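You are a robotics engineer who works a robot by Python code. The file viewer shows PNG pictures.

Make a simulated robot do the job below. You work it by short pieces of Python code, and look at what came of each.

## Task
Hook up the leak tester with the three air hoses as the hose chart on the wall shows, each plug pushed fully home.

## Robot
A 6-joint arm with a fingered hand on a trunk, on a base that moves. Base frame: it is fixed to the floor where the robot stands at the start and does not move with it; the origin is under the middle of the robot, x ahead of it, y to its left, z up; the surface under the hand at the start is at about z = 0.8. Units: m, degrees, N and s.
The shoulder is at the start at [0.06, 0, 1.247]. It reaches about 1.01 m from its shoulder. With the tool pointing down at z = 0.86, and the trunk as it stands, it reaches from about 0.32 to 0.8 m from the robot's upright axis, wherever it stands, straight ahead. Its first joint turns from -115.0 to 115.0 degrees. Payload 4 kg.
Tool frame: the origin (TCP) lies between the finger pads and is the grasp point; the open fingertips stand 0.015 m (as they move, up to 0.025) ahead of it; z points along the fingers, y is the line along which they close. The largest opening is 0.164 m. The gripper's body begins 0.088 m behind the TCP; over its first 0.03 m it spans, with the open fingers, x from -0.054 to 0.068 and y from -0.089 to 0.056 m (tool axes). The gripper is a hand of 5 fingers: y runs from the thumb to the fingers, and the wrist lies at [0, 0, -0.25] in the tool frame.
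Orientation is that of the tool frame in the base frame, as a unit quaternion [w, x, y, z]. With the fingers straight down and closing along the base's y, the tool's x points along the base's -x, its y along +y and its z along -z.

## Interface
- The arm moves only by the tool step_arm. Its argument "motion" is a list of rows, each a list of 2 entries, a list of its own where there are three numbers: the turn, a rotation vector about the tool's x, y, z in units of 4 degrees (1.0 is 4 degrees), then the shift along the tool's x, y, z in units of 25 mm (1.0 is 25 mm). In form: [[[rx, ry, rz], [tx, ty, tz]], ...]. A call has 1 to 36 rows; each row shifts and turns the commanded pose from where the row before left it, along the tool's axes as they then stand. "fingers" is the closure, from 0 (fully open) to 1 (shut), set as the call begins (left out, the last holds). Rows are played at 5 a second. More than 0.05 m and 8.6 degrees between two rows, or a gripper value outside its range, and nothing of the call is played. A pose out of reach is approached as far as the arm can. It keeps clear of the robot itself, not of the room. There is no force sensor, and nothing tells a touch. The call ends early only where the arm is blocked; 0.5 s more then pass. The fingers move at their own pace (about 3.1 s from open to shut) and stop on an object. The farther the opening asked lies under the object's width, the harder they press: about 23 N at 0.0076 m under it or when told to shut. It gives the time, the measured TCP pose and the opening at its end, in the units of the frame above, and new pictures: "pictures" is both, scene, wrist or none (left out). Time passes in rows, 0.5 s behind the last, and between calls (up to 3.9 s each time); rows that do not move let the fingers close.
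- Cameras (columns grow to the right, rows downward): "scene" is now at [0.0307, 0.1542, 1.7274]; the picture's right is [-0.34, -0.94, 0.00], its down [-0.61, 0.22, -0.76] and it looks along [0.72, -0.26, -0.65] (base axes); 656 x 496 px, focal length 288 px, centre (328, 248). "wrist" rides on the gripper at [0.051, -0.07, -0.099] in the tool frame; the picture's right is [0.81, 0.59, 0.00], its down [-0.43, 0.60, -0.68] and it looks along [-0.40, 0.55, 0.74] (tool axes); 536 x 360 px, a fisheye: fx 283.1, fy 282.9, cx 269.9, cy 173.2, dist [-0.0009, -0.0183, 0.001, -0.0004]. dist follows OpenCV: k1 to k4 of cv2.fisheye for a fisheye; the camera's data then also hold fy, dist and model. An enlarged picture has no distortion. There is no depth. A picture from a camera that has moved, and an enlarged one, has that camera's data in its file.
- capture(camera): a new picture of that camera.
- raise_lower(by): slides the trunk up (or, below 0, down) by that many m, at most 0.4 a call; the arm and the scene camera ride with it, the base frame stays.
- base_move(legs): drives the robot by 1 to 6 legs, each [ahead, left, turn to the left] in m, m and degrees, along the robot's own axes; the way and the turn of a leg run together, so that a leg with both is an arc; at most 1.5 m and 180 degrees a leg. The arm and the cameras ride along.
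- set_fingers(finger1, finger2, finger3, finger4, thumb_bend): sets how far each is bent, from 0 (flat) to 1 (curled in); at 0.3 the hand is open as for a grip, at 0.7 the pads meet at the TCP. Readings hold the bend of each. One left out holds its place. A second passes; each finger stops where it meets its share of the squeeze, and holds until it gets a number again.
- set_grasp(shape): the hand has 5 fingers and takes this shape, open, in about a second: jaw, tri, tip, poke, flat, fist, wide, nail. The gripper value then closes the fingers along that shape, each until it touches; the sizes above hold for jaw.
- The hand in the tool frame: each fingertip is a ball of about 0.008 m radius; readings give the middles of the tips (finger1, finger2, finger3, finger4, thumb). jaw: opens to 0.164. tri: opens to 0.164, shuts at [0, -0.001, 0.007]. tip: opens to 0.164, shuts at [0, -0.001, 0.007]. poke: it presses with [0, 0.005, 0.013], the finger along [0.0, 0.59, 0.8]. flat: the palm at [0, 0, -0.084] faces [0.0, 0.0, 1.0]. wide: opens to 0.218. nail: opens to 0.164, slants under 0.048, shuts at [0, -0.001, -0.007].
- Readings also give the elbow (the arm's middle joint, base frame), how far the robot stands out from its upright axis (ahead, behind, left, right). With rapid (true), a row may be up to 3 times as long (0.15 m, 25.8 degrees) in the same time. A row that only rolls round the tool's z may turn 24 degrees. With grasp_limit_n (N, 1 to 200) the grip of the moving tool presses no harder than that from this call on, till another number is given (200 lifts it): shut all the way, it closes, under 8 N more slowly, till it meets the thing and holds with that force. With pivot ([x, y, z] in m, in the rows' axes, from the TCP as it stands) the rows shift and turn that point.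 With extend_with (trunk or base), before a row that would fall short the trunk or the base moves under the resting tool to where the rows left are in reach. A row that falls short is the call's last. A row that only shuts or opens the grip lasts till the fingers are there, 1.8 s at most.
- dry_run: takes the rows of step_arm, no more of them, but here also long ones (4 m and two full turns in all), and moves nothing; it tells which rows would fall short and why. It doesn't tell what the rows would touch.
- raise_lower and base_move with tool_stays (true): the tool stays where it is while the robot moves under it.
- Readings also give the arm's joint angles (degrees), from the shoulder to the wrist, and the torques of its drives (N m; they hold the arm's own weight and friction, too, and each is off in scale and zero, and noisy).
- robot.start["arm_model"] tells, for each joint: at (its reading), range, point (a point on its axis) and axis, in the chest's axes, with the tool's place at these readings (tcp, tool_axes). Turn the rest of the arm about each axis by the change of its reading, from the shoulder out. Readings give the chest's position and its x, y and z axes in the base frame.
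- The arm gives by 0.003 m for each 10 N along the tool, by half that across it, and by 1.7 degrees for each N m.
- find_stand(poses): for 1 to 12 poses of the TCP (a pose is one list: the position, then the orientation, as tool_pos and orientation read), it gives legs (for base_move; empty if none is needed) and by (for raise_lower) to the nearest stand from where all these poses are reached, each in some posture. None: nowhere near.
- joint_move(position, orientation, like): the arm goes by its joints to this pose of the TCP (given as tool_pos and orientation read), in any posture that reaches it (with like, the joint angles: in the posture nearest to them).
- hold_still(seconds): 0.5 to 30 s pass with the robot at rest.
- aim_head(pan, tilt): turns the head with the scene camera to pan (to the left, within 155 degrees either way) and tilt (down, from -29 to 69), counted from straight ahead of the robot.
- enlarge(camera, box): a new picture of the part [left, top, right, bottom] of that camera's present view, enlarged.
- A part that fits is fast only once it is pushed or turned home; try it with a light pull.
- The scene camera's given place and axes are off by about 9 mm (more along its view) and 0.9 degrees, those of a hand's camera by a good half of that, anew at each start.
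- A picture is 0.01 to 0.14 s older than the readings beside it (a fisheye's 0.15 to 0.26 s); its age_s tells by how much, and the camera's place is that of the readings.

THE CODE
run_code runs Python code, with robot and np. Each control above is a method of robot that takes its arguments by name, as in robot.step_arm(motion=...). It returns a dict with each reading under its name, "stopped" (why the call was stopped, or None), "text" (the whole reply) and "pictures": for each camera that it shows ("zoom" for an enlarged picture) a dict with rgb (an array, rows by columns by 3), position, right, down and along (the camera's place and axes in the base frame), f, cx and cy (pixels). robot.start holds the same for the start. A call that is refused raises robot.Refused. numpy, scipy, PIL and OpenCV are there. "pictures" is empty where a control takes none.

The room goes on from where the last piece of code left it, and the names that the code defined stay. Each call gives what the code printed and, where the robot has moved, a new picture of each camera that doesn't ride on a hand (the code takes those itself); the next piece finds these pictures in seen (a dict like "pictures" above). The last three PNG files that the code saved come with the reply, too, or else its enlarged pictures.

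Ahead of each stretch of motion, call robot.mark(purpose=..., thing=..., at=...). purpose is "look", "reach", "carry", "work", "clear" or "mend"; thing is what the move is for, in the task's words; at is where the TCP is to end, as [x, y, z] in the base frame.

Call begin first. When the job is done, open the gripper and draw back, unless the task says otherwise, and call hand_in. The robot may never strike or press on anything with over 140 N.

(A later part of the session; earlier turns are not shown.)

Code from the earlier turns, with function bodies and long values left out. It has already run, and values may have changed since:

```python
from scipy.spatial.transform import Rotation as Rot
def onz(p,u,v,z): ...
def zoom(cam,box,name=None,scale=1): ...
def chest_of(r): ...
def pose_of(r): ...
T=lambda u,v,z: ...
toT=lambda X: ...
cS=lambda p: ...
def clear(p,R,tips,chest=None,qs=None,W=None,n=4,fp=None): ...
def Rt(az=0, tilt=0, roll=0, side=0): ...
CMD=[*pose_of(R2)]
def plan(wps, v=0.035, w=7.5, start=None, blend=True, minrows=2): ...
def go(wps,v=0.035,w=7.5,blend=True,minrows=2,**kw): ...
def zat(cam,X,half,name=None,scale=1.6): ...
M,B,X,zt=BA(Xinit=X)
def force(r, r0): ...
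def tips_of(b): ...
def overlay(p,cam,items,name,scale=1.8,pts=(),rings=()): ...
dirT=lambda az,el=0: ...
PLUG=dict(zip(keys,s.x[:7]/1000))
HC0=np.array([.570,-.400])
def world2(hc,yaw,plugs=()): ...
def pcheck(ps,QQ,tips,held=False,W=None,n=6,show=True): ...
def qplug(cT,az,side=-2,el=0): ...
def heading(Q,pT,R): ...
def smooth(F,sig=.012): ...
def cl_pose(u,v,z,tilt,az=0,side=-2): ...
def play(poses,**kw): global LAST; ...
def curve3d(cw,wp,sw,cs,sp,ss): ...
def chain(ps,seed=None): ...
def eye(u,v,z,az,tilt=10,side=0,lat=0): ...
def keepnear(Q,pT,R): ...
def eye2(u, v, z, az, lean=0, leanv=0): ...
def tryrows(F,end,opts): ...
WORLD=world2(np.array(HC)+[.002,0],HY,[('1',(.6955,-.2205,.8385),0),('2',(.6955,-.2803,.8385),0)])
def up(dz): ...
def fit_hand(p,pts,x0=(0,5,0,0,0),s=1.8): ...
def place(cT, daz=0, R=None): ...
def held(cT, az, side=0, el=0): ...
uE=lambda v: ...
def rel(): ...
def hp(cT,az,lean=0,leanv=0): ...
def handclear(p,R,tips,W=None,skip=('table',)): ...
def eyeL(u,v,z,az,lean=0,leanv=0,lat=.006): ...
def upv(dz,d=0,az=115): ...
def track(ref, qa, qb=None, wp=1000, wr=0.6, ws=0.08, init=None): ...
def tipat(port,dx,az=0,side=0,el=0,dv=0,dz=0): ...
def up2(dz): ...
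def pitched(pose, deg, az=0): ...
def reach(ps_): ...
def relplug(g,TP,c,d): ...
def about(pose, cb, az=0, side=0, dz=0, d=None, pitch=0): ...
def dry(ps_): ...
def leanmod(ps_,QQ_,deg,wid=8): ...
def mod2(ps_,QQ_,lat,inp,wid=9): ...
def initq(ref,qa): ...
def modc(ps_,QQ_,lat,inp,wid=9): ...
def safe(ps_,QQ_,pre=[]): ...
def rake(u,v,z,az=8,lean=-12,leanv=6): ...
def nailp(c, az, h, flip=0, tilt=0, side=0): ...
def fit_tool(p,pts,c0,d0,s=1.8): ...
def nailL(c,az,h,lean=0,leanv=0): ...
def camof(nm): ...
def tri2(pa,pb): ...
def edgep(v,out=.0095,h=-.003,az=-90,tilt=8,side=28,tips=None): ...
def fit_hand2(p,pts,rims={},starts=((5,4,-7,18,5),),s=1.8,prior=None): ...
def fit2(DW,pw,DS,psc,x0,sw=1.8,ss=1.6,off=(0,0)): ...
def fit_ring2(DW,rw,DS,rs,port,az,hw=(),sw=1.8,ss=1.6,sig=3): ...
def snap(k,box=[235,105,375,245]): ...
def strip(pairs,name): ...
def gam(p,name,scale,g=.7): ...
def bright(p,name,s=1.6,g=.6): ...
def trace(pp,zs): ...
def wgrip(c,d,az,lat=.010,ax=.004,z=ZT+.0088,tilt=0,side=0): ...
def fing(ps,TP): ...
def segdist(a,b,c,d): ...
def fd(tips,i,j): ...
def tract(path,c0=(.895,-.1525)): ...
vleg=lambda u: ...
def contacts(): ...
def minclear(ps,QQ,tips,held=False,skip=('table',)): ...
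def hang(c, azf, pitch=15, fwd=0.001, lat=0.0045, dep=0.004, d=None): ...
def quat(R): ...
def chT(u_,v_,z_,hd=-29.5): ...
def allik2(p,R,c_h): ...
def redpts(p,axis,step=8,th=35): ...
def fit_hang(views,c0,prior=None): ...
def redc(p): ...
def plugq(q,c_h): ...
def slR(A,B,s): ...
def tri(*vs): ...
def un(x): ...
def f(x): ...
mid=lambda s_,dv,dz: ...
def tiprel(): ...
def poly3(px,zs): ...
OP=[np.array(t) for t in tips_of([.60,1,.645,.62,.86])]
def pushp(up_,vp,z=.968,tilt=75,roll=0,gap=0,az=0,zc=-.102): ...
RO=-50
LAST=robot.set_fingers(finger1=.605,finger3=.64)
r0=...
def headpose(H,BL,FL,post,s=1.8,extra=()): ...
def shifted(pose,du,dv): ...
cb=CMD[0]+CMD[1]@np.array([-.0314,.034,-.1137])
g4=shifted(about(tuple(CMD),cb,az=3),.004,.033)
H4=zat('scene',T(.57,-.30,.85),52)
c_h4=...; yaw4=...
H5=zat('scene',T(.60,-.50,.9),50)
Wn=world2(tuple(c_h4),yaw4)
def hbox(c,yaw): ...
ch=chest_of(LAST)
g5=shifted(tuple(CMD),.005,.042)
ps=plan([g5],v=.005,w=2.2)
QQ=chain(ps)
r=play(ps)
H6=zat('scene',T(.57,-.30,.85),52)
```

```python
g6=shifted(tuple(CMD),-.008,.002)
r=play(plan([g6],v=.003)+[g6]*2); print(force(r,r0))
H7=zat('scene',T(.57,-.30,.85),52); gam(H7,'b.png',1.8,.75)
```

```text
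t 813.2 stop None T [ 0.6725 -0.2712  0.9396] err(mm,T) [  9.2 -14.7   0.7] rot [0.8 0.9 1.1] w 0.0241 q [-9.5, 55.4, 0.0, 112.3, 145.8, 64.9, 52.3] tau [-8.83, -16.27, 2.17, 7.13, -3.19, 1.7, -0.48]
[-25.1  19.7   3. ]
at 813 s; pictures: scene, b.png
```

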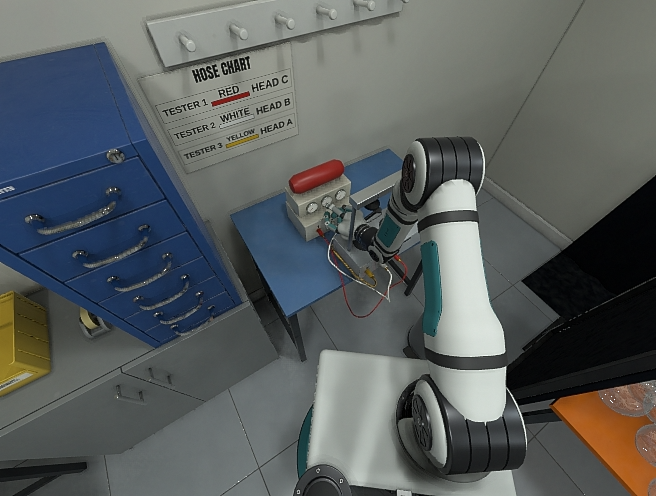

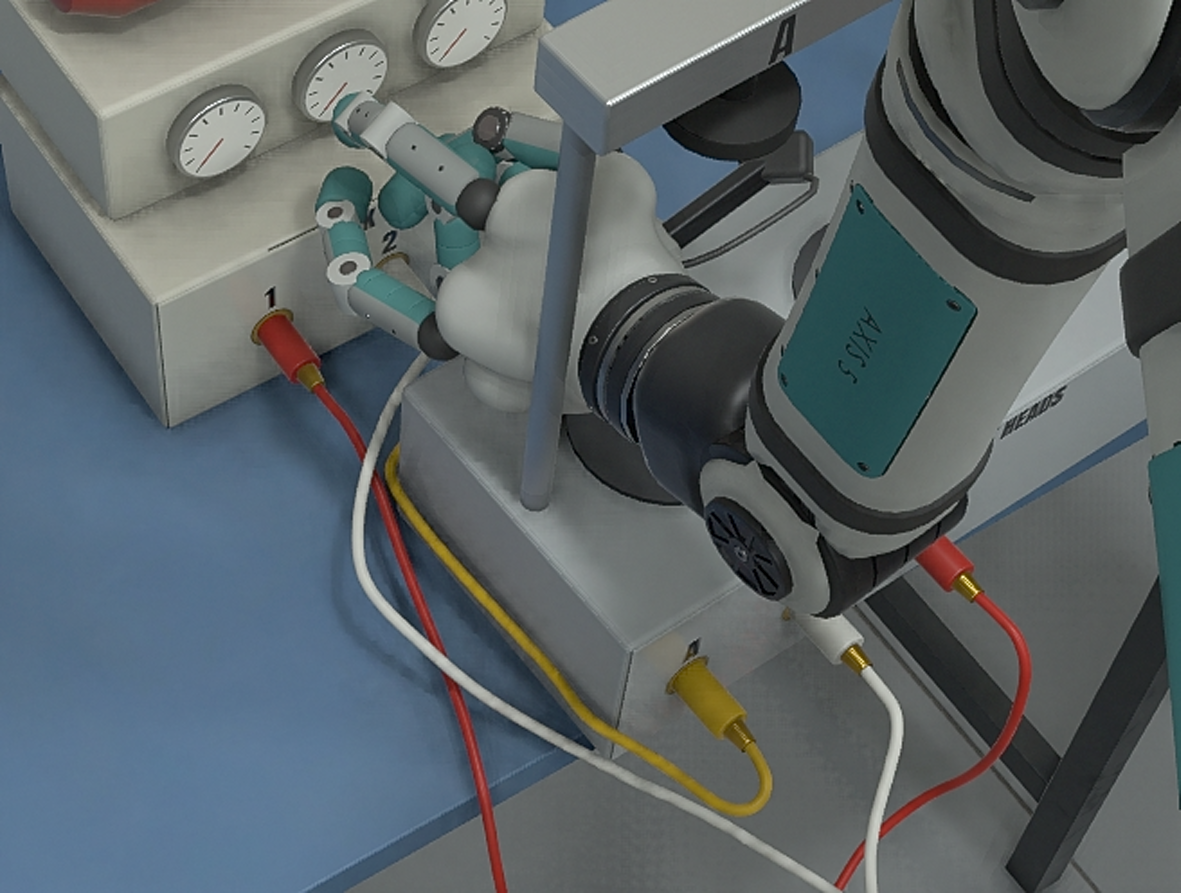

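```python
c_h5,yaw5,post5=headpose(H7,(403,395),(633,652),(535,500),extra=[((614,758),.80),((687,676),.8387),((1146,420),.80),((970,536),.80)])
p_,R_=pose_of(LAST); print('post in tool',R_.T@(T(*post5,.964)-p_), toT(R_[:,2]))
print(toT(onz(cS(H7),273/1.8,328/1.8,.8385)),toT(onz(cS(H7),169/1.8,426/1.8,.7995)))
```

```text
BL [ 0.6075 -0.2309] FL [ 0.4625 -0.2401] post [ 0.5381 -0.2474] yaw 3.7 centre [ 0.5473 -0.4281] off start [-0.0227 -0.0281] 0.0361
(614, 758) [ 0.4633 -0.2428]
(687, 676) [ 0.4633 -0.2735]
(1146, 420) [ 0.4768 -0.5417]
(970, 536) [ 0.4704 -0.4352]
post in tool [-0.0146  0.0304 -0.1346] [ 0.9639  0.0586 -0.2596]
[ 0.6974 -0.2232  0.8385] [ 0.7008 -0.1711  0.7995]
at 813 s; pictures: none, as the robot has not moved
```

```python
p_,R_=pose_of(LAST); meas=(p_,R_)
Wn=world2(tuple(c_h5),3.0); Wn.update({k:WORLD[k] for k in('plug1','plug2','plug3')})
def plugsW(c,yaw):
    R=Rot.from_euler('z',yaw,degrees=True).as_matrix(); o={}
    for k in('pA','pB','pC'):
        P_=np.array([*c,0])+R@(toT(X[k])-[*HC0,0]); o['plug'+k[1]]=('cap',P_,P_-R@[.045,0,0],.008)
    return o
Wn.update(plugsW(c_h5,3.0))
Rw=CMD[1]; a=(p_+T(-.004,-.042,.003),Rw); b=(a[0]-Rw[:,2]*.20+T(0,-.004,-.01),Rw)
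ps=plan([a,b],v=.02,w=4); QQ=chain(ps); ok=pcheck(ps[3:],QQ[3:],OP,W=Wn,n=6); print(QQ[::3].round(0),dry(ps))
print([clear(*p2,OP,ch,q2,W={'postL':Wn['postL']},n=1)[2] for p2,q2 in zip(ps,QQ)])
```

```text
12 rows [('palm/postL', (6, 0)), ('f2/discA', (19, 0)), ('f2/head', (22, 0)), ('palm/padA', (23, 3)), ('f1/discB', (42, 3)), ('f1/tlow', (43, 0))]
qmin [ -5.  45.   0. 111. 124.  65.  44.] qmax [ 16.  56.   0. 135. 142.  76.  53.]
[[0.664, -0.311, 0.943], [0.609, -0.317, 0.955], [0.552, -0.32, 0.966], [0.494, -0.323, 0.978]]
every row is in reach
[[-11.  55.   0. 114. 149.  67.  50.]
 [ -5.  56.   0. 111. 142.  65.  53.]
 [ -0.  52.   0. 119. 138.  69.  50.]
 [  6.  49.   0. 127. 133.  73.  48.]
 [ 13.  46.   0. 133. 127.  75.  45.]] every row is in reach
[[('palm/postL', -18)], [('palm/postL', -17)], [('palm/postL', -7)], [('palm/postL', 6)], [('palm/postL', 9)], [('f3/postL', 11)], [('f3/postL', 10)], [('f3/postL', 8)], [('f3/postL', 9)], [('f3/postL', 18)], [('f3/postL', 28)], [('f3/postL', 40)], [('f3/postL', 53)], [('f3/postL', 64)], [('f3/postL', 68)]]
at 813 s; pictures: scene
```

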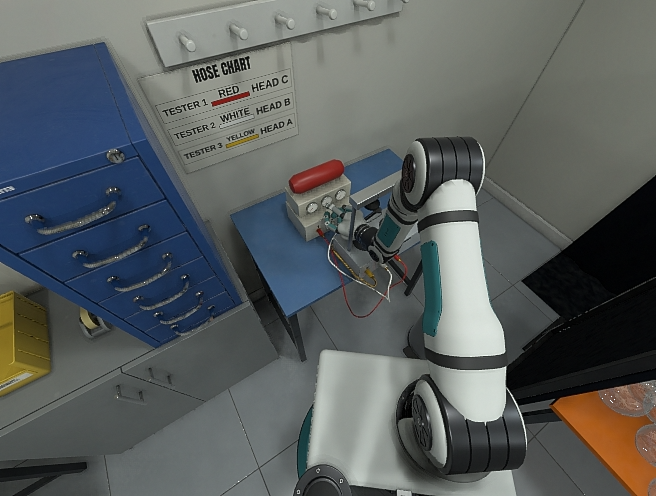

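```python
b=(a[0]-Rw[:,2]*.16+T(0,-.004,-.008),Rw); c3=(T(.435,-.308,.925),Rt(az=0,tilt=48,roll=RO))
ps=plan([a,b,c3],v=.022,w=6); QQ=chain(ps); ok=pcheck(ps[3:],QQ[3:],OP,W=Wn,n=6); print(QQ[::3].round(0),dry(ps))
if dry(ps).startswith('every'):
    robot.mark(purpose='clear',thing='test head',at=c3[0].tolist())
    r=play(ps); ch=chest_of(LAST)
    H8=zat('scene',T(.57,-.36,.88),62); gam(H8,'b.png',1.8,.75)
    pw=robot.capture(camera='wrist')['pictures']['wrist']; gam(pw,'c.png',2,.7)
```

```text
14 rows [('palm/postL', (7, 0)), ('f2/discA', (19, 0)), ('f2/head', (22, 0)), ('palm/padA', (24, 2)), ('f1/discB', (42, 2)), ('cam/padB', (44, 3))]
qmin [ -5.  35.   0. 111. 128.  45.  45.] qmax [ 12.  56.   0. 140. 142.  75.  53.]
[[0.66, -0.312, 0.944], [0.6, -0.318, 0.956], [0.537, -0.322, 0.969], [0.484, -0.317, 0.955], [0.44, -0.309, 0.928]]
every row is in reach
[[-11.  55.   0. 114. 149.  67.  50.]
 [ -5.  56.   0. 111. 142.  65.  53.]
 [  1.  52.   0. 120. 138.  70.  50.]
 [  8.  48.   0. 128. 132.  73.  47.]
 [ 12.  42.   0. 135. 128.  64.  45.]
 [ 11.  35.   0. 140. 128.  47.  45.]] every row is in reach
t 817.1 stop None T [ 0.4349 -0.2991  0.9271] err(mm,T) [-0.1  8.9  2.1] rot [-0.7  0.1 -2.6] w 0.0247 q [8.1, 34.3, 0.0, 141.9, 135.0, 45.2, 42.5] tau [0.78, -16.79, 1.97, -3.68, 0.2, 1.06, -0.23]
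at 817 s; pictures: scene, b.png, c.png
```

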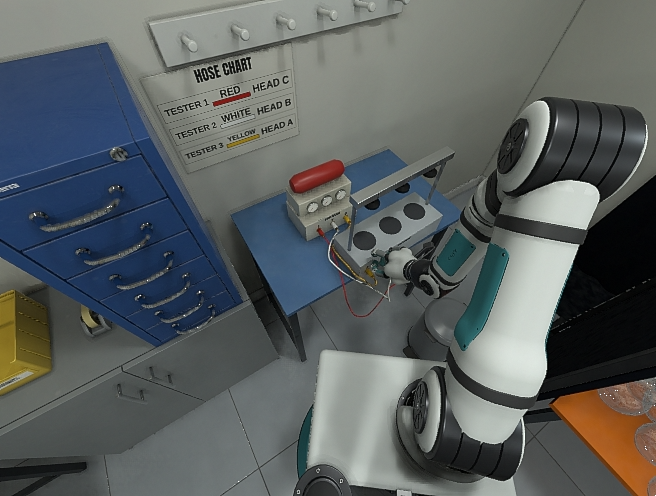

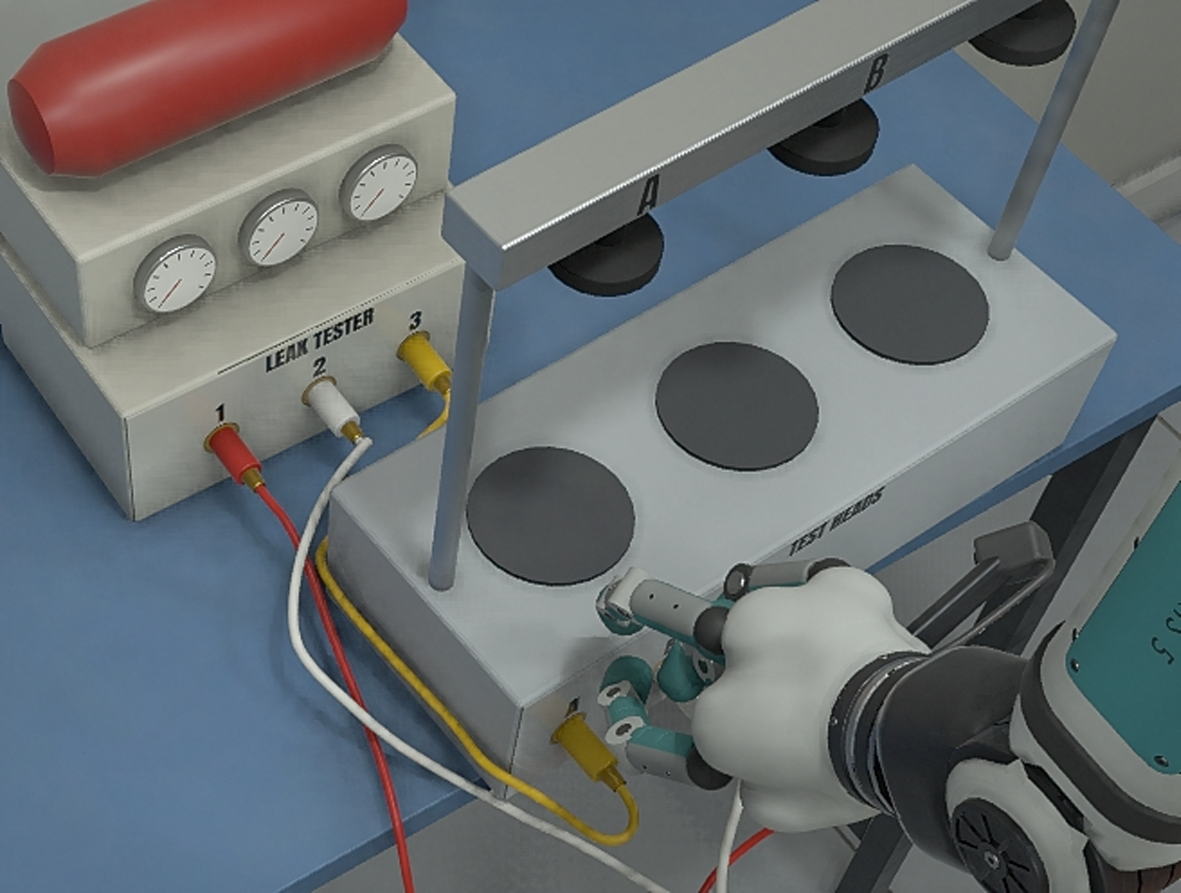

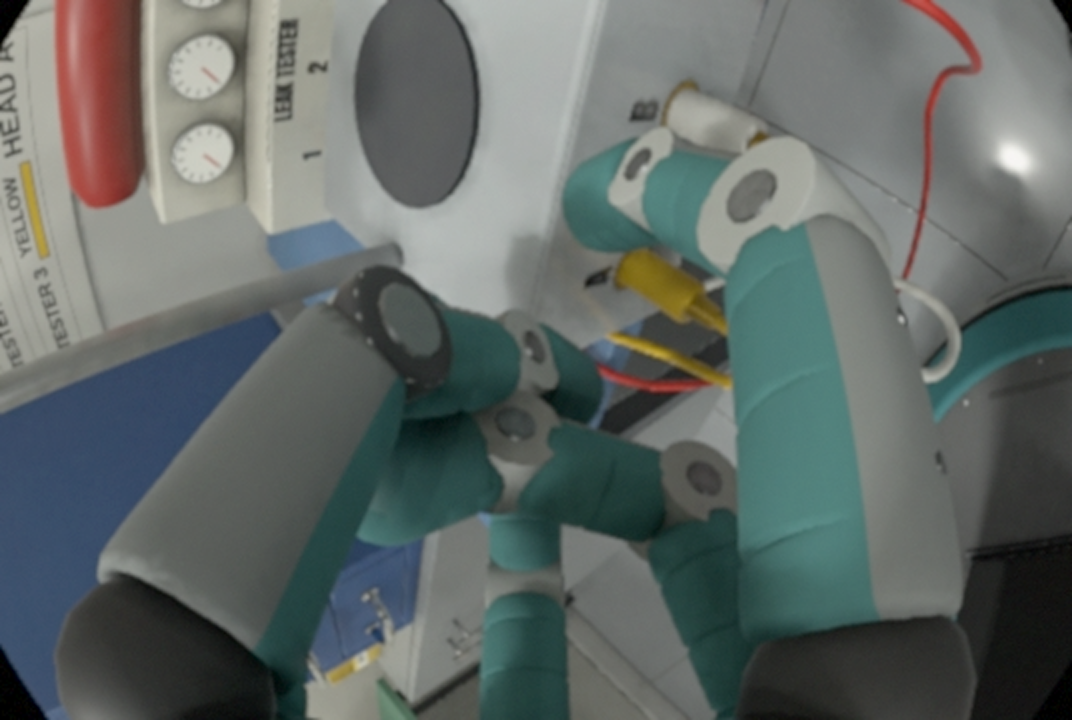

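```python
CMD[:]=pose_of(LAST)
def corners(H,pp,s=1.8):
    cz=cS(H); C_=np.array([toT(onz(cz,(a+.5)/s-.5,(b+.5)/s-.5,.8888))[:2] for a,b in pp]); S_=np.array([toT(X[k])[:2] for k in('hBLt','hFLt','hFRt','hBRt')])
    c=C_.mean(0); e=(C_[0]+C_[1]-C_[2]-C_[3])/2; yaw=np.degrees(np.arctan2(-e[0],e[1]))
    print(C_.round(4).tolist(),'centre',c.round(4),'start',S_.mean(0).round(4),'off',round(np.linalg.norm(c-S_.mean(0)),4),'yaw',round(yaw,1),'corner moves',np.linalg.norm(C_-S_,axis=1).round(4)); return c,yaw
c_h6,yaw6=corners(H8,[(330,487),(523,706),(1117,337),(912,165)])
print(toT(onz(cS(H8),222/1.8,439/1.8,.8385)),toT(onz(cS(H8),135/1.8,520/1.8,.7995)))
```

```text
[[0.6114, -0.2326], [0.4635, -0.2405], [0.4822, -0.6261], [0.6297, -0.619]] centre [ 0.5467 -0.4295] start [ 0.5709 -0.3994] off 0.0387 yaw 2.7 corner moves [0.041  0.0482 0.0369 0.031 ]
[ 0.6971 -0.2229  0.8385] [ 0.701  -0.1711  0.7995]
at 817 s; pictures: none, as the robot has not moved
```

```python
Wn=world2(tuple(c_h6),yaw6); Wn.update({k:WORLD[k] for k in('plug1','plug2','plug3')}); Wn.update(plugsW(c_h6,yaw6))
CL3=[np.array(t) for t in tips_of([.70,1,.70,.70,.86])]; CL3[1]=OP[1]; CL3[4]=OP[4]
Rn=Rt(az=0,tilt=55,roll=RO)
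n0=(T(.440,-.305,.876),Rn); n1=(T(.479,-.305,.876),Rn)
ps=plan([(T(.432,-.303,.89),Rn),n0],v=.015,w=4); QQ=chain(ps); ok=pcheck(ps,QQ,CL3,W=Wn,n=6); print(QQ[-1].round(0))
print(clear(T(.452,-.305,.876),Rn,CL3,ch,QQ[-1],W=Wn,n=8)[2])
if ok:
    robot.mark(purpose='reach',thing='test head (front face, to nudge it back onto the table)',at=n0[0].tolist())
    LAST=robot.set_fingers(finger1=.70,finger3=.70,finger4=.70); print(LAST['bend'])
    r0=play(ps); print(r0['bend'],r0['fingertips'])
    pw=robot.capture(camera='wrist')['pictures']['wrist']; gam(pw,'c.png',2,.7)
    Z=zat('scene',T(.46,-.30,.86),22); gam(Z,'a.png',1.6,.7)
```

```text
6 rows [('f4/head', (10, 5)), ('f1/plugB', (20, 5)), ('f3/plugA', (22, 5)), ('f4/discA', (42, 5)), ('f1/plugC', (59, 5)), ('f1/table', (70, 5))]
qmin [  9.  36.   0. 135. 131.  46.  36.] qmax [ 13.  50.   0. 141. 135.  58.  42.]
[[0.435, -0.3, 0.923], [0.434, -0.303, 0.888]]
every row is in reach
[ 12.  50.   0. 135. 132.  58.  36.]
[('f4/head', -2), ('f3/head', 3), ('f1/head', 4), ('f1/plugB', 20), ('f5/head', 21), ('f3/plugA', 22), ('f5/plugA', 26), ('f4/discA', 30)]
[0.69, 1.0, 0.69, 0.68, 0.86]
t 819.9 stop None T [ 0.44   -0.3047  0.8746] err(mm,T) [-0.   0.3 -1.4] rot [-0.  -0.2 -0.3] w 0.0145 q [12.2, 49.6, 0.0, 135.4, 132.6, 58.5, 35.5] tau [1.14, -18.86, 2.11, -1.4, 0.14, 1.14, -0.27]
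[0.7, 1.0, 0.69, 0.69, 0.86] [[0.008, -0.0035, 0.0066], [-0.0123, -0.0167, -0.0472], [-0.0039, 0.0087, 0.0066], [-0.0086, -0.0039, 0.0064], [-0.0002, 0.0149, -0.0164]]
at 820 s; pictures: scene, c.png, a.png
```

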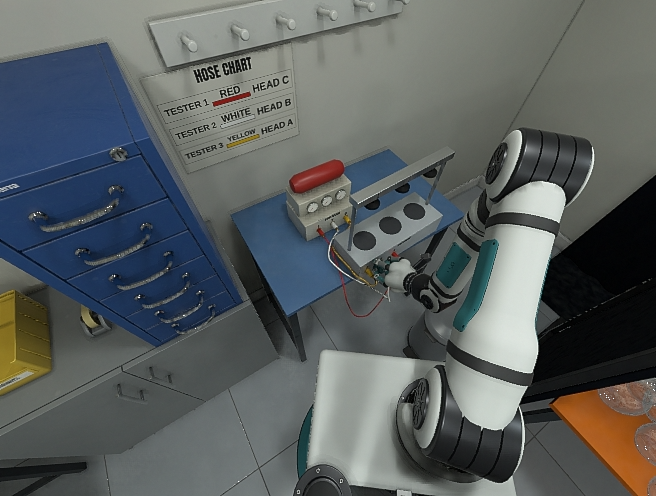

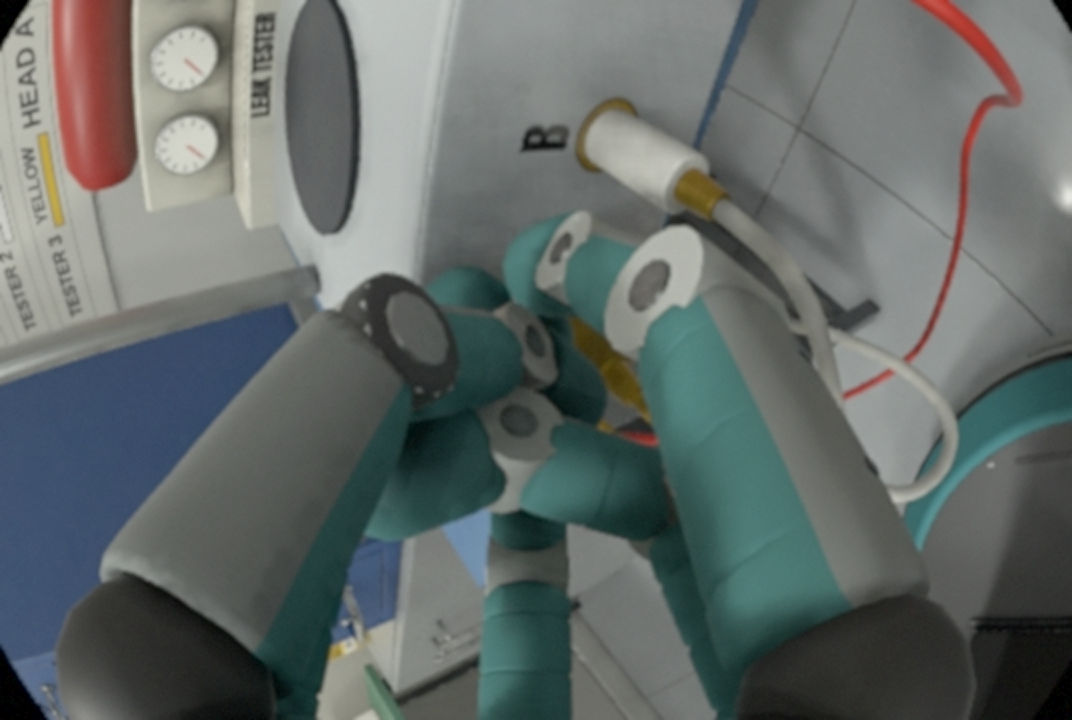

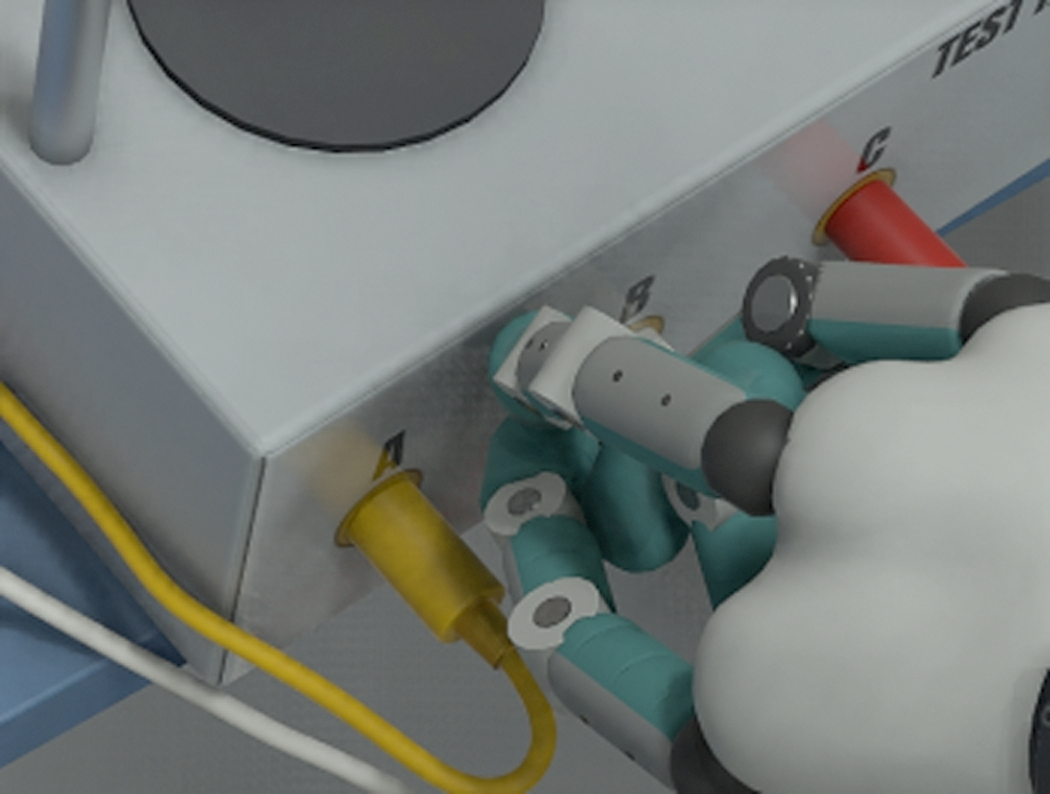

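```python
n1=(T(.481,-.305,.877),Rn)
robot.mark(purpose='work',thing='test head (nudge it back onto the table)',at=T(.468,-.305,.876).tolist())
r=go([n1],v=.005); print(force(r,r0),r['bend'],r['fingertips'])
H9=zat('scene',T(.57,-.36,.88),62); gam(H9,'b.png',1.8,.75)
```

```text
t 822.6 stop None T [ 0.4657 -0.3021  0.8768] err(mm,T) [-15.3   2.9  -0.2] rot [ 0.4  0.7 -0.4] w 0.0137 q [7.8, 49.1, 0.0, 132.9, 135.4, 55.6, 38.8] tau [-4.76, -25.94, 2.01, -16.53, 0.8, 5.27, -0.24]
[36.4 -4.5 -5.9] [0.7, 1.0, 0.69, 0.73, 0.86] [[0.0079, -0.0006, 0.0068], [-0.0119, -0.0161, -0.0464], [-0.0027, 0.0102, 0.0067], [-0.0021, -0.0005, 0.0027], [-0.0002, 0.0149, -0.0164]]
at 823 s; pictures: scene, b.png
```

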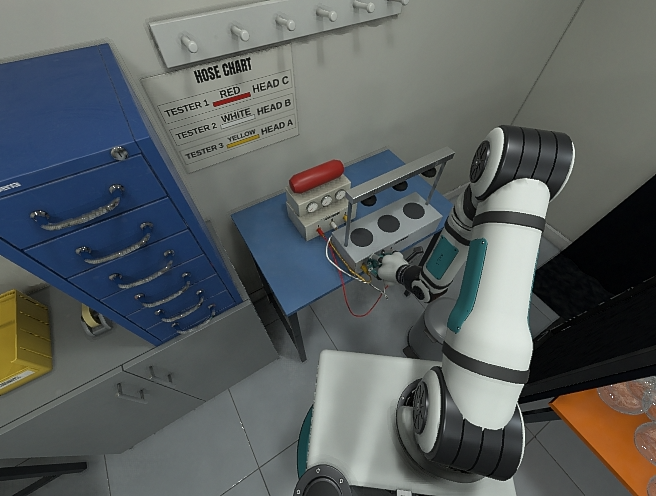

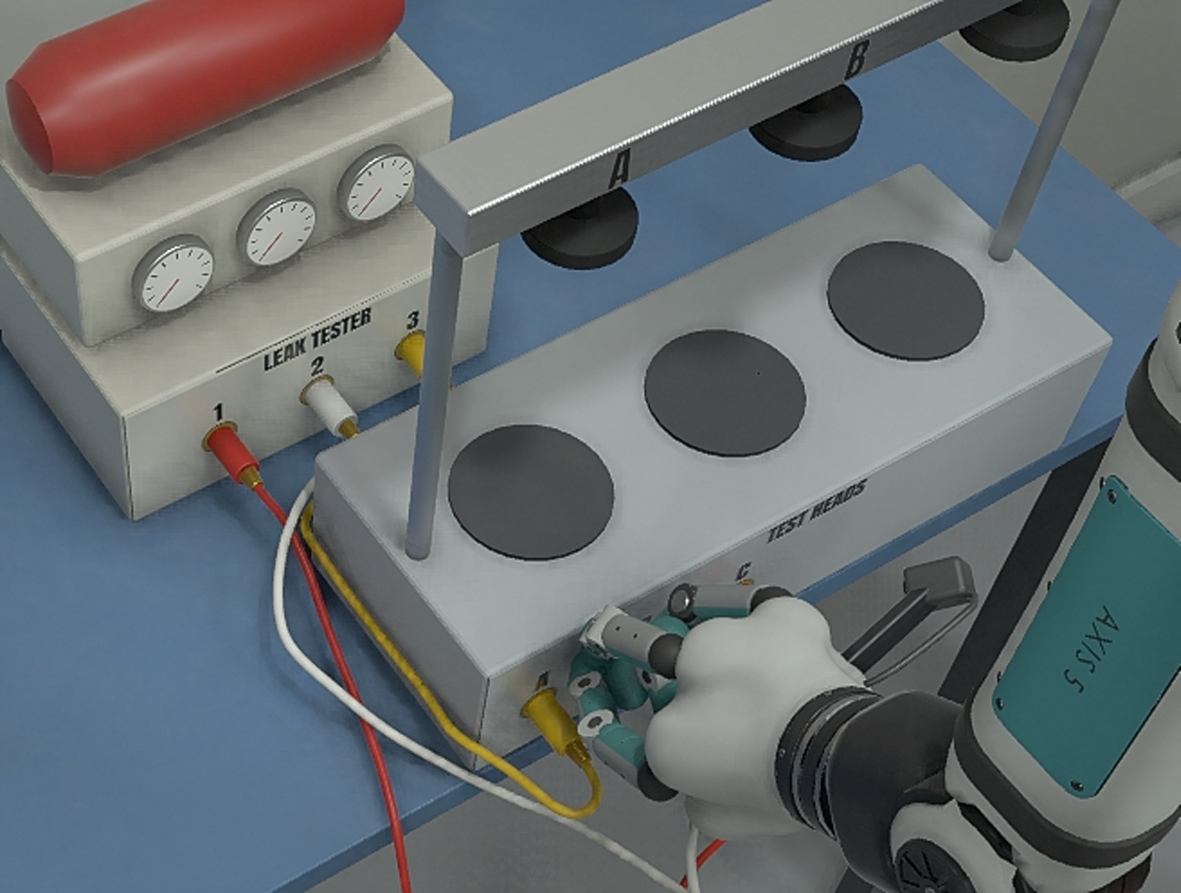

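```python
c_h7,yaw7=corners(H9,[(316,458),(487,675),(1113,341),(919,163)])
Wn=world2(tuple(c_h7),yaw7); Wn.update({k:WORLD[k] for k in('plug1','plug2','plug3')}); Wn.update(plugsW(c_h7,yaw7))
JO=[np.array(t) for t in tips_of([.3]*5)]
for P_,R_ in[((.38,-.42,1.0),Rt(az=-25,tilt=25,roll=RO)),((.34,-.46,1.0),Rt(az=-35,tilt=30,roll=RO)),((.33,-.48,1.02),Rt(az=-40,tilt=35,roll=RO-10)),((.34,-.42,1.0),Rt(az=-10,tilt=40,roll=RO)),((.33,-.50,.98),Rt(az=-15,tilt=40,roll=RO))]:
    q_,e,cl=clear(T(*P_),R_,JO,ch,np.array(LAST['joint angles']),W=Wn,n=2); print(P_,q_.round(0),round(e,4),cl)
```

```text
[[0.6284, -0.2367], [0.4833, -0.2364], [0.4794, -0.6236], [0.6276, -0.6249]] centre [ 0.5547 -0.4304] start [ 0.5709 -0.3994] off 0.035 yaw -0.3 corner moves [0.034  0.0331 0.0361 0.0371]
(0.38, -0.42, 1.0) [ 13.  17.   0. 131.  52.  14. 145.] 0.0 [('f4/padB', 62), ('f4/padA', 97)]
(0.34, -0.46, 1.0) [ 20.  17.   0. 134.  86.  11. 114.] 0.0 [('f4/padB', 98), ('f4/padC', 121)]
(0.33, -0.48, 1.02) [ 23.  15.   0. 136. 108.  12.  85.] 0.0 [('f4/padB', 108), ('f4/padC', 121)]
(0.34, -0.42, 1.0) [ 29.  19.   0. 138.  93.  32.  78.] 0.0 [('f4/padB', 114), ('f4/padA', 123)]
(0.33, -0.5, 0.98) [ 33.  28.   0. 127.  90.  32.  81.] 0.0 [('f4/padB', 123), ('f4/padC', 136)]
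at 823 s; pictures: none, as the robot has not moved
```

```python
e1=(T(.425,-.305,.895),Rn); e2=(T(.385,-.36,.96),Rt(az=-6,tilt=48,roll=RO)); e3_=(T(.33,-.49,.99),Rt(az=-15,tilt=40,roll=RO))
ps=plan([e1,e2,e3_],v=.025,w=6); QQ=chain(ps); ok=pcheck(ps[2:],QQ[2:],CL3,W=Wn,n=5); print(dry(ps))
if dry(ps).startswith('every'):
    robot.mark(purpose='clear',thing='test head and hoses',at=e3_[0].tolist())
    r=play(ps)
    LAST=robot.set_grasp(shape='jaw'); LAST=robot.hold_still(seconds=2); print(LAST['bend'],LAST['gripper_width'],LAST['shape'])
    H10=zat('scene',T(.55,-.36,.84),62); gam(H10,'b.png',1.8,.75)
    Za=zat('scene',T(.68,-.28,.84),22); gam(Za,'a.png',1.6,.7)
    Zb=zat('scene',T(.46,-.33,.84),22); gam(Zb,'c.png',1.6,.7)
```

```text
12 rows [('f4/head', (31, 0)), ('f1/plugB', (34, 0)), ('f3/plugA', (40, 0)), ('f4/discA', (62, 0)), ('f1/plugC', (68, 0))]
qmin [ 13.  25.   0. 129.  90.  32.  37.] qmax [ 32.  47.   0. 141. 131.  57.  83.]
[[0.435, -0.306, 0.893], [0.397, -0.343, 0.94], [0.368, -0.401, 0.969], [0.34, -0.467, 0.985]]
every row is in reach
every row is in reach
t 826.1 stop None T [ 0.3293 -0.4915  0.9891] err(mm,T) [-0.7 -1.5 -0.9] rot [-0.  -0.1 -0. ] w 0.0144 q [32.9, 25.3, 0.0, 129.1, 89.5, 32.2, 82.2] tau [1.83, -16.59, 2.04, -6.57, 0.54, 0.76, -0.3]
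[0.3, 0.3, 0.3, 0.3, 0.29] 0.1634 jaw
at 829 s; pictures: scene, b.png, a.png, c.png
```

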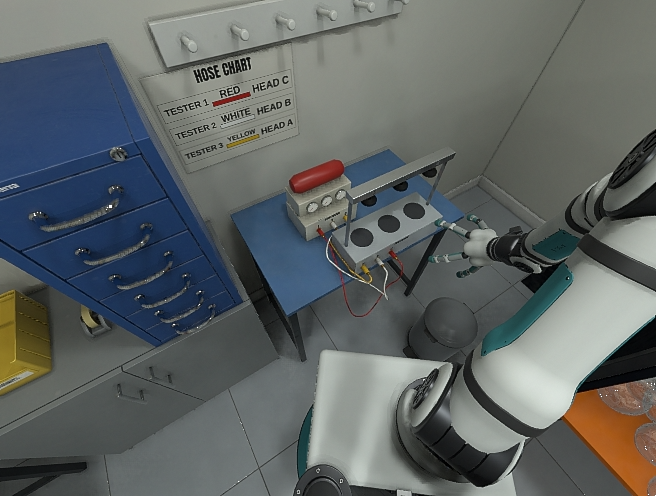

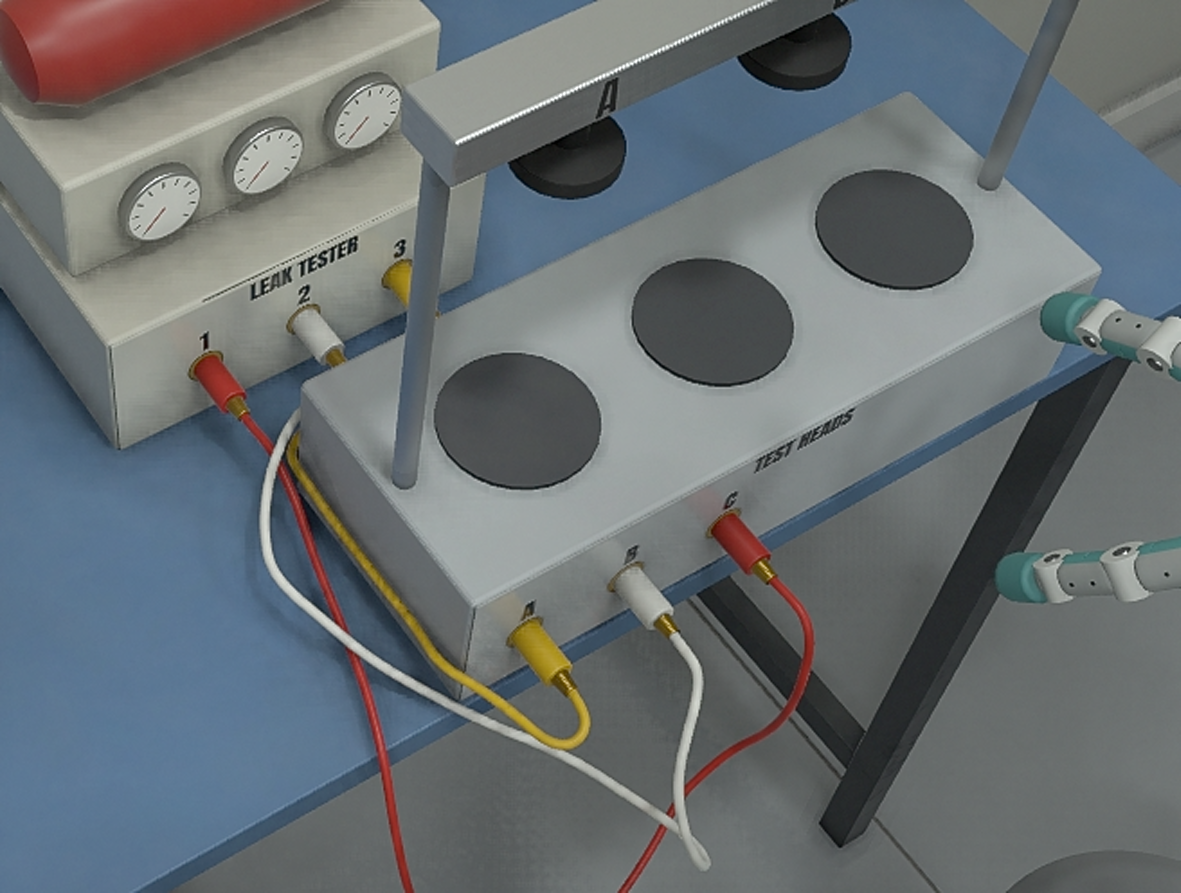

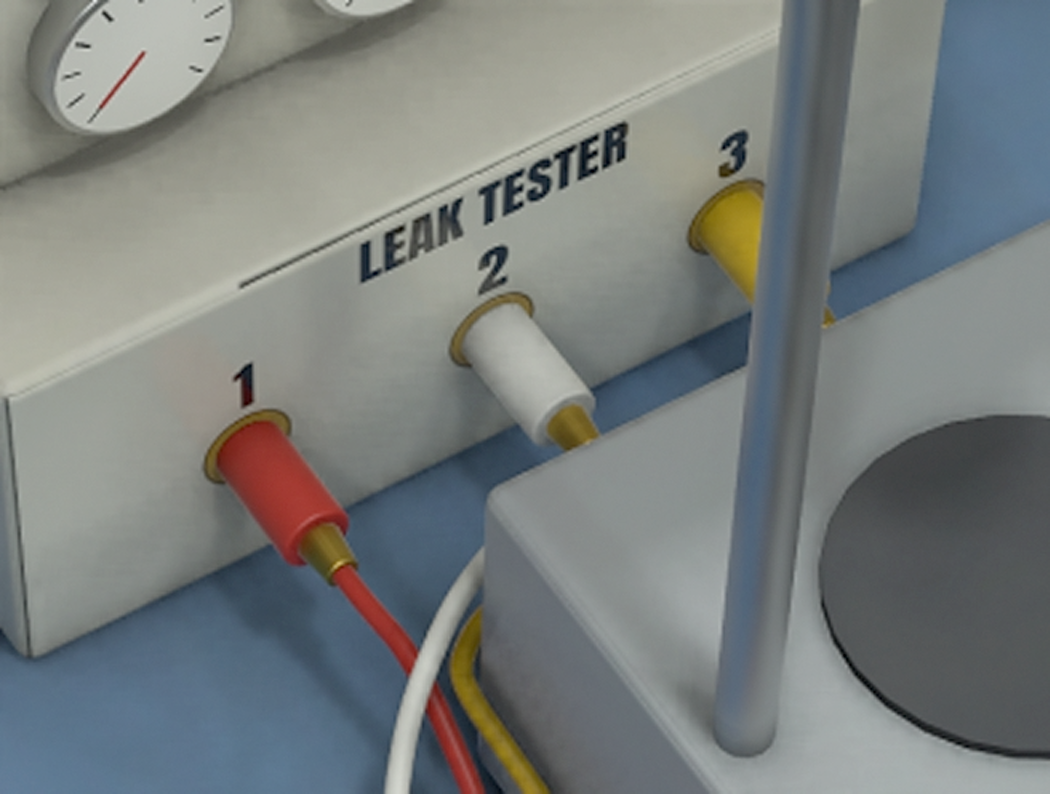

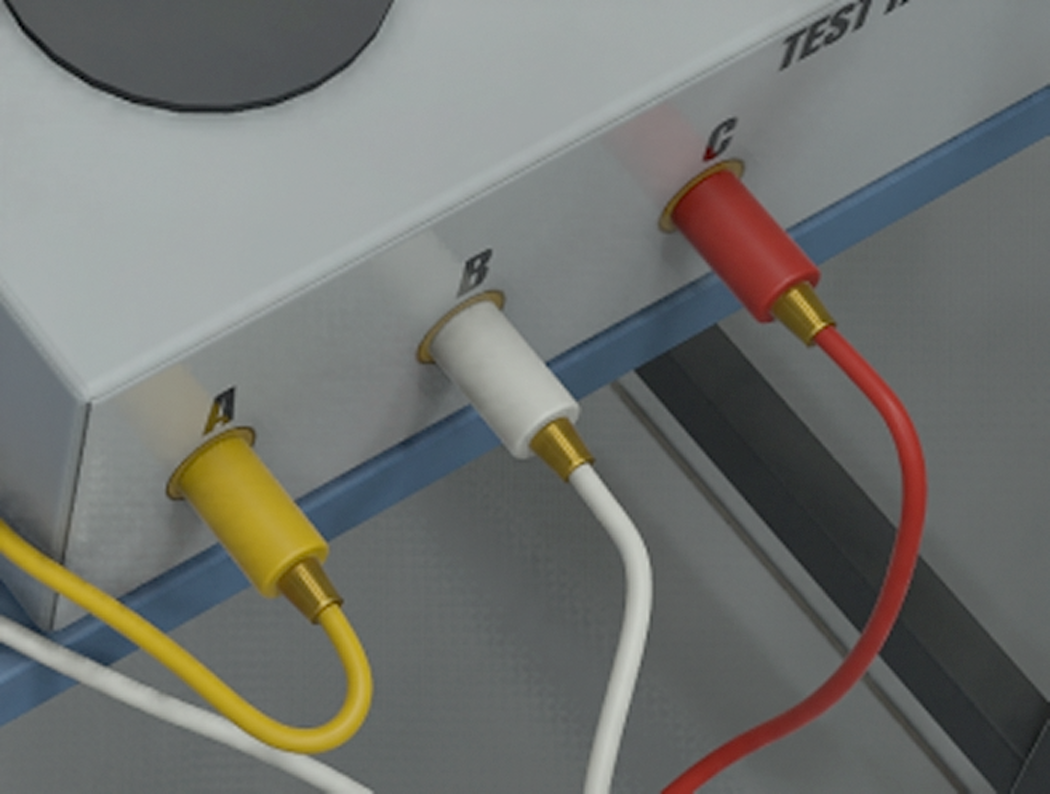

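```python
c_f,yaw_f=corners(H10,[(302,386),(473,605),(1101,271),(907,92)])
def seat(Z,ringc,name,az=0):
    cz=cS(Z); it=[];rg=[]
    for a,b in ringc:
        P_=onz(cz,(a+.5)/1.6-.5,(b+.5)/1.6-.5,.8386); it.append((P_-dirT(az)*PLUG['bl']/2,dirT(az))); rg.append((P_,dirT(az),.0105))
    overlay(Z,cz,it,name,scale=1.6,rings=rg)
seat(Za,[(247.5,446),(491.5,329.5),(729,216)],'a.png'); seat(Zb,[(211,463),(461,327),(702,196)],'b.png',yaw_f)
zoom('scene',[135,55,310,180],'c.png',1.3)
print(force(LAST,LAST),LAST['joint torques'])
```

```text
[[0.6295, -0.2369], [0.484, -0.2361], [0.4794, -0.623], [0.6273, -0.6245]] centre [ 0.555  -0.4301] start [ 0.5709 -0.3994] off 0.0346 yaw -0.5 corner moves [0.0337 0.0325 0.0356 0.0368]
[0. 0. 0.] [1.26, -17.1, 2.04, -7.0, 0.48, 0.76, -0.27]
at 829 s; pictures: a.png, b.png, c.png
```

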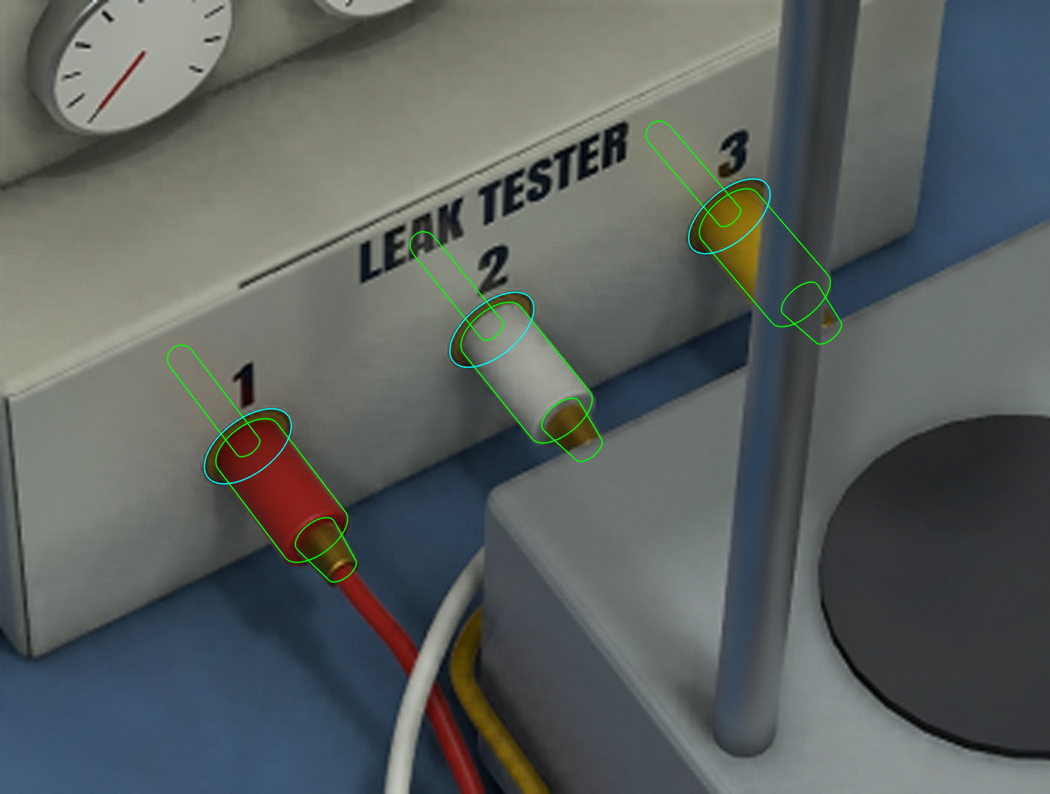

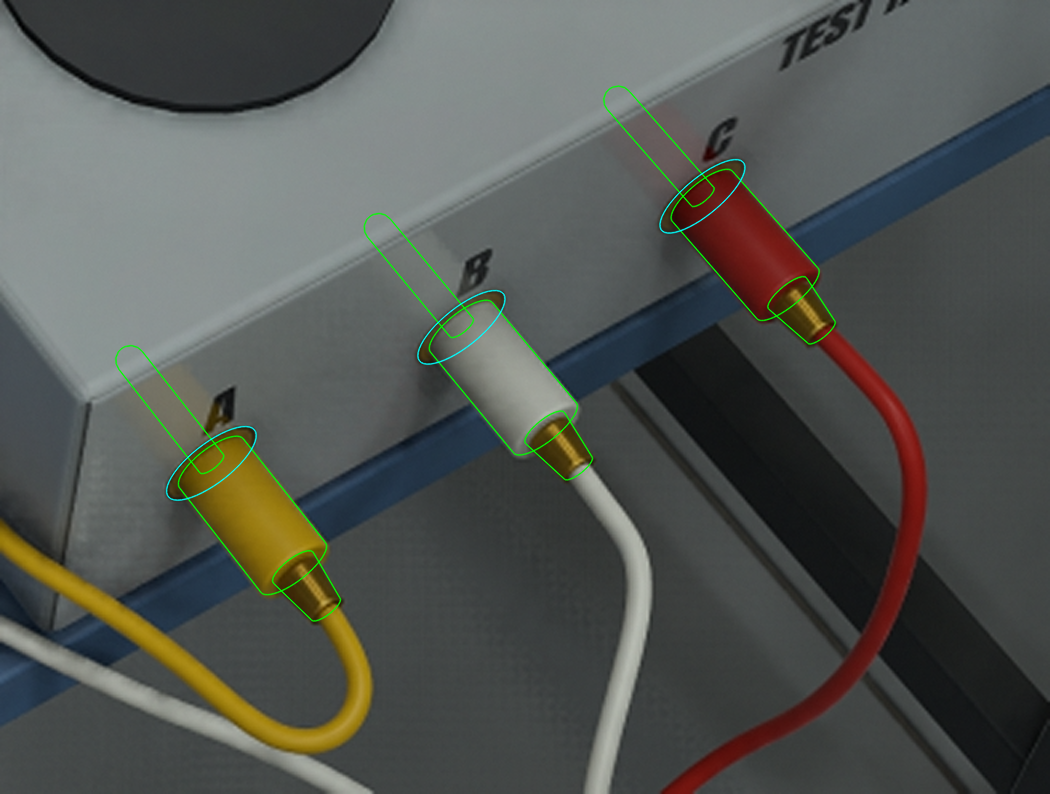

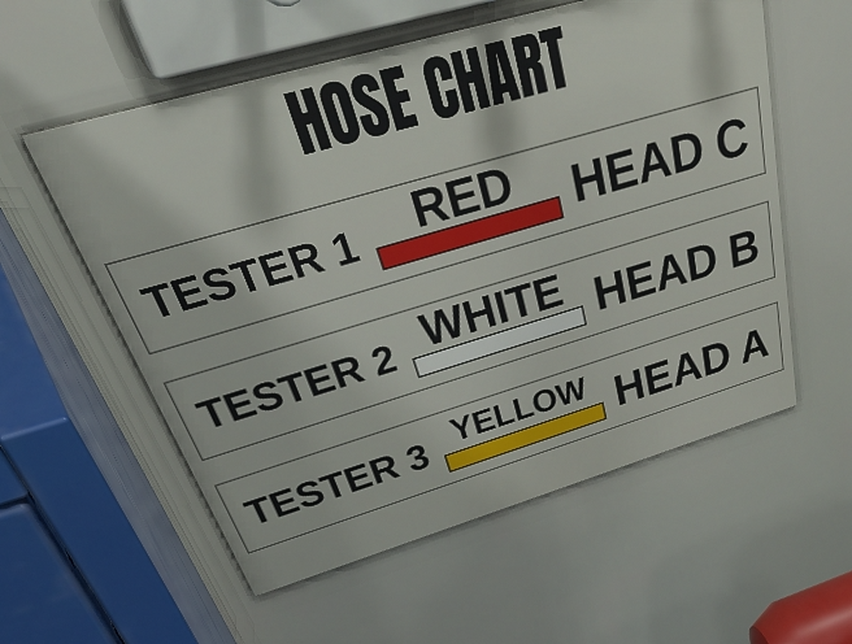

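Request:
hand_in()

```text
Handed in.
```

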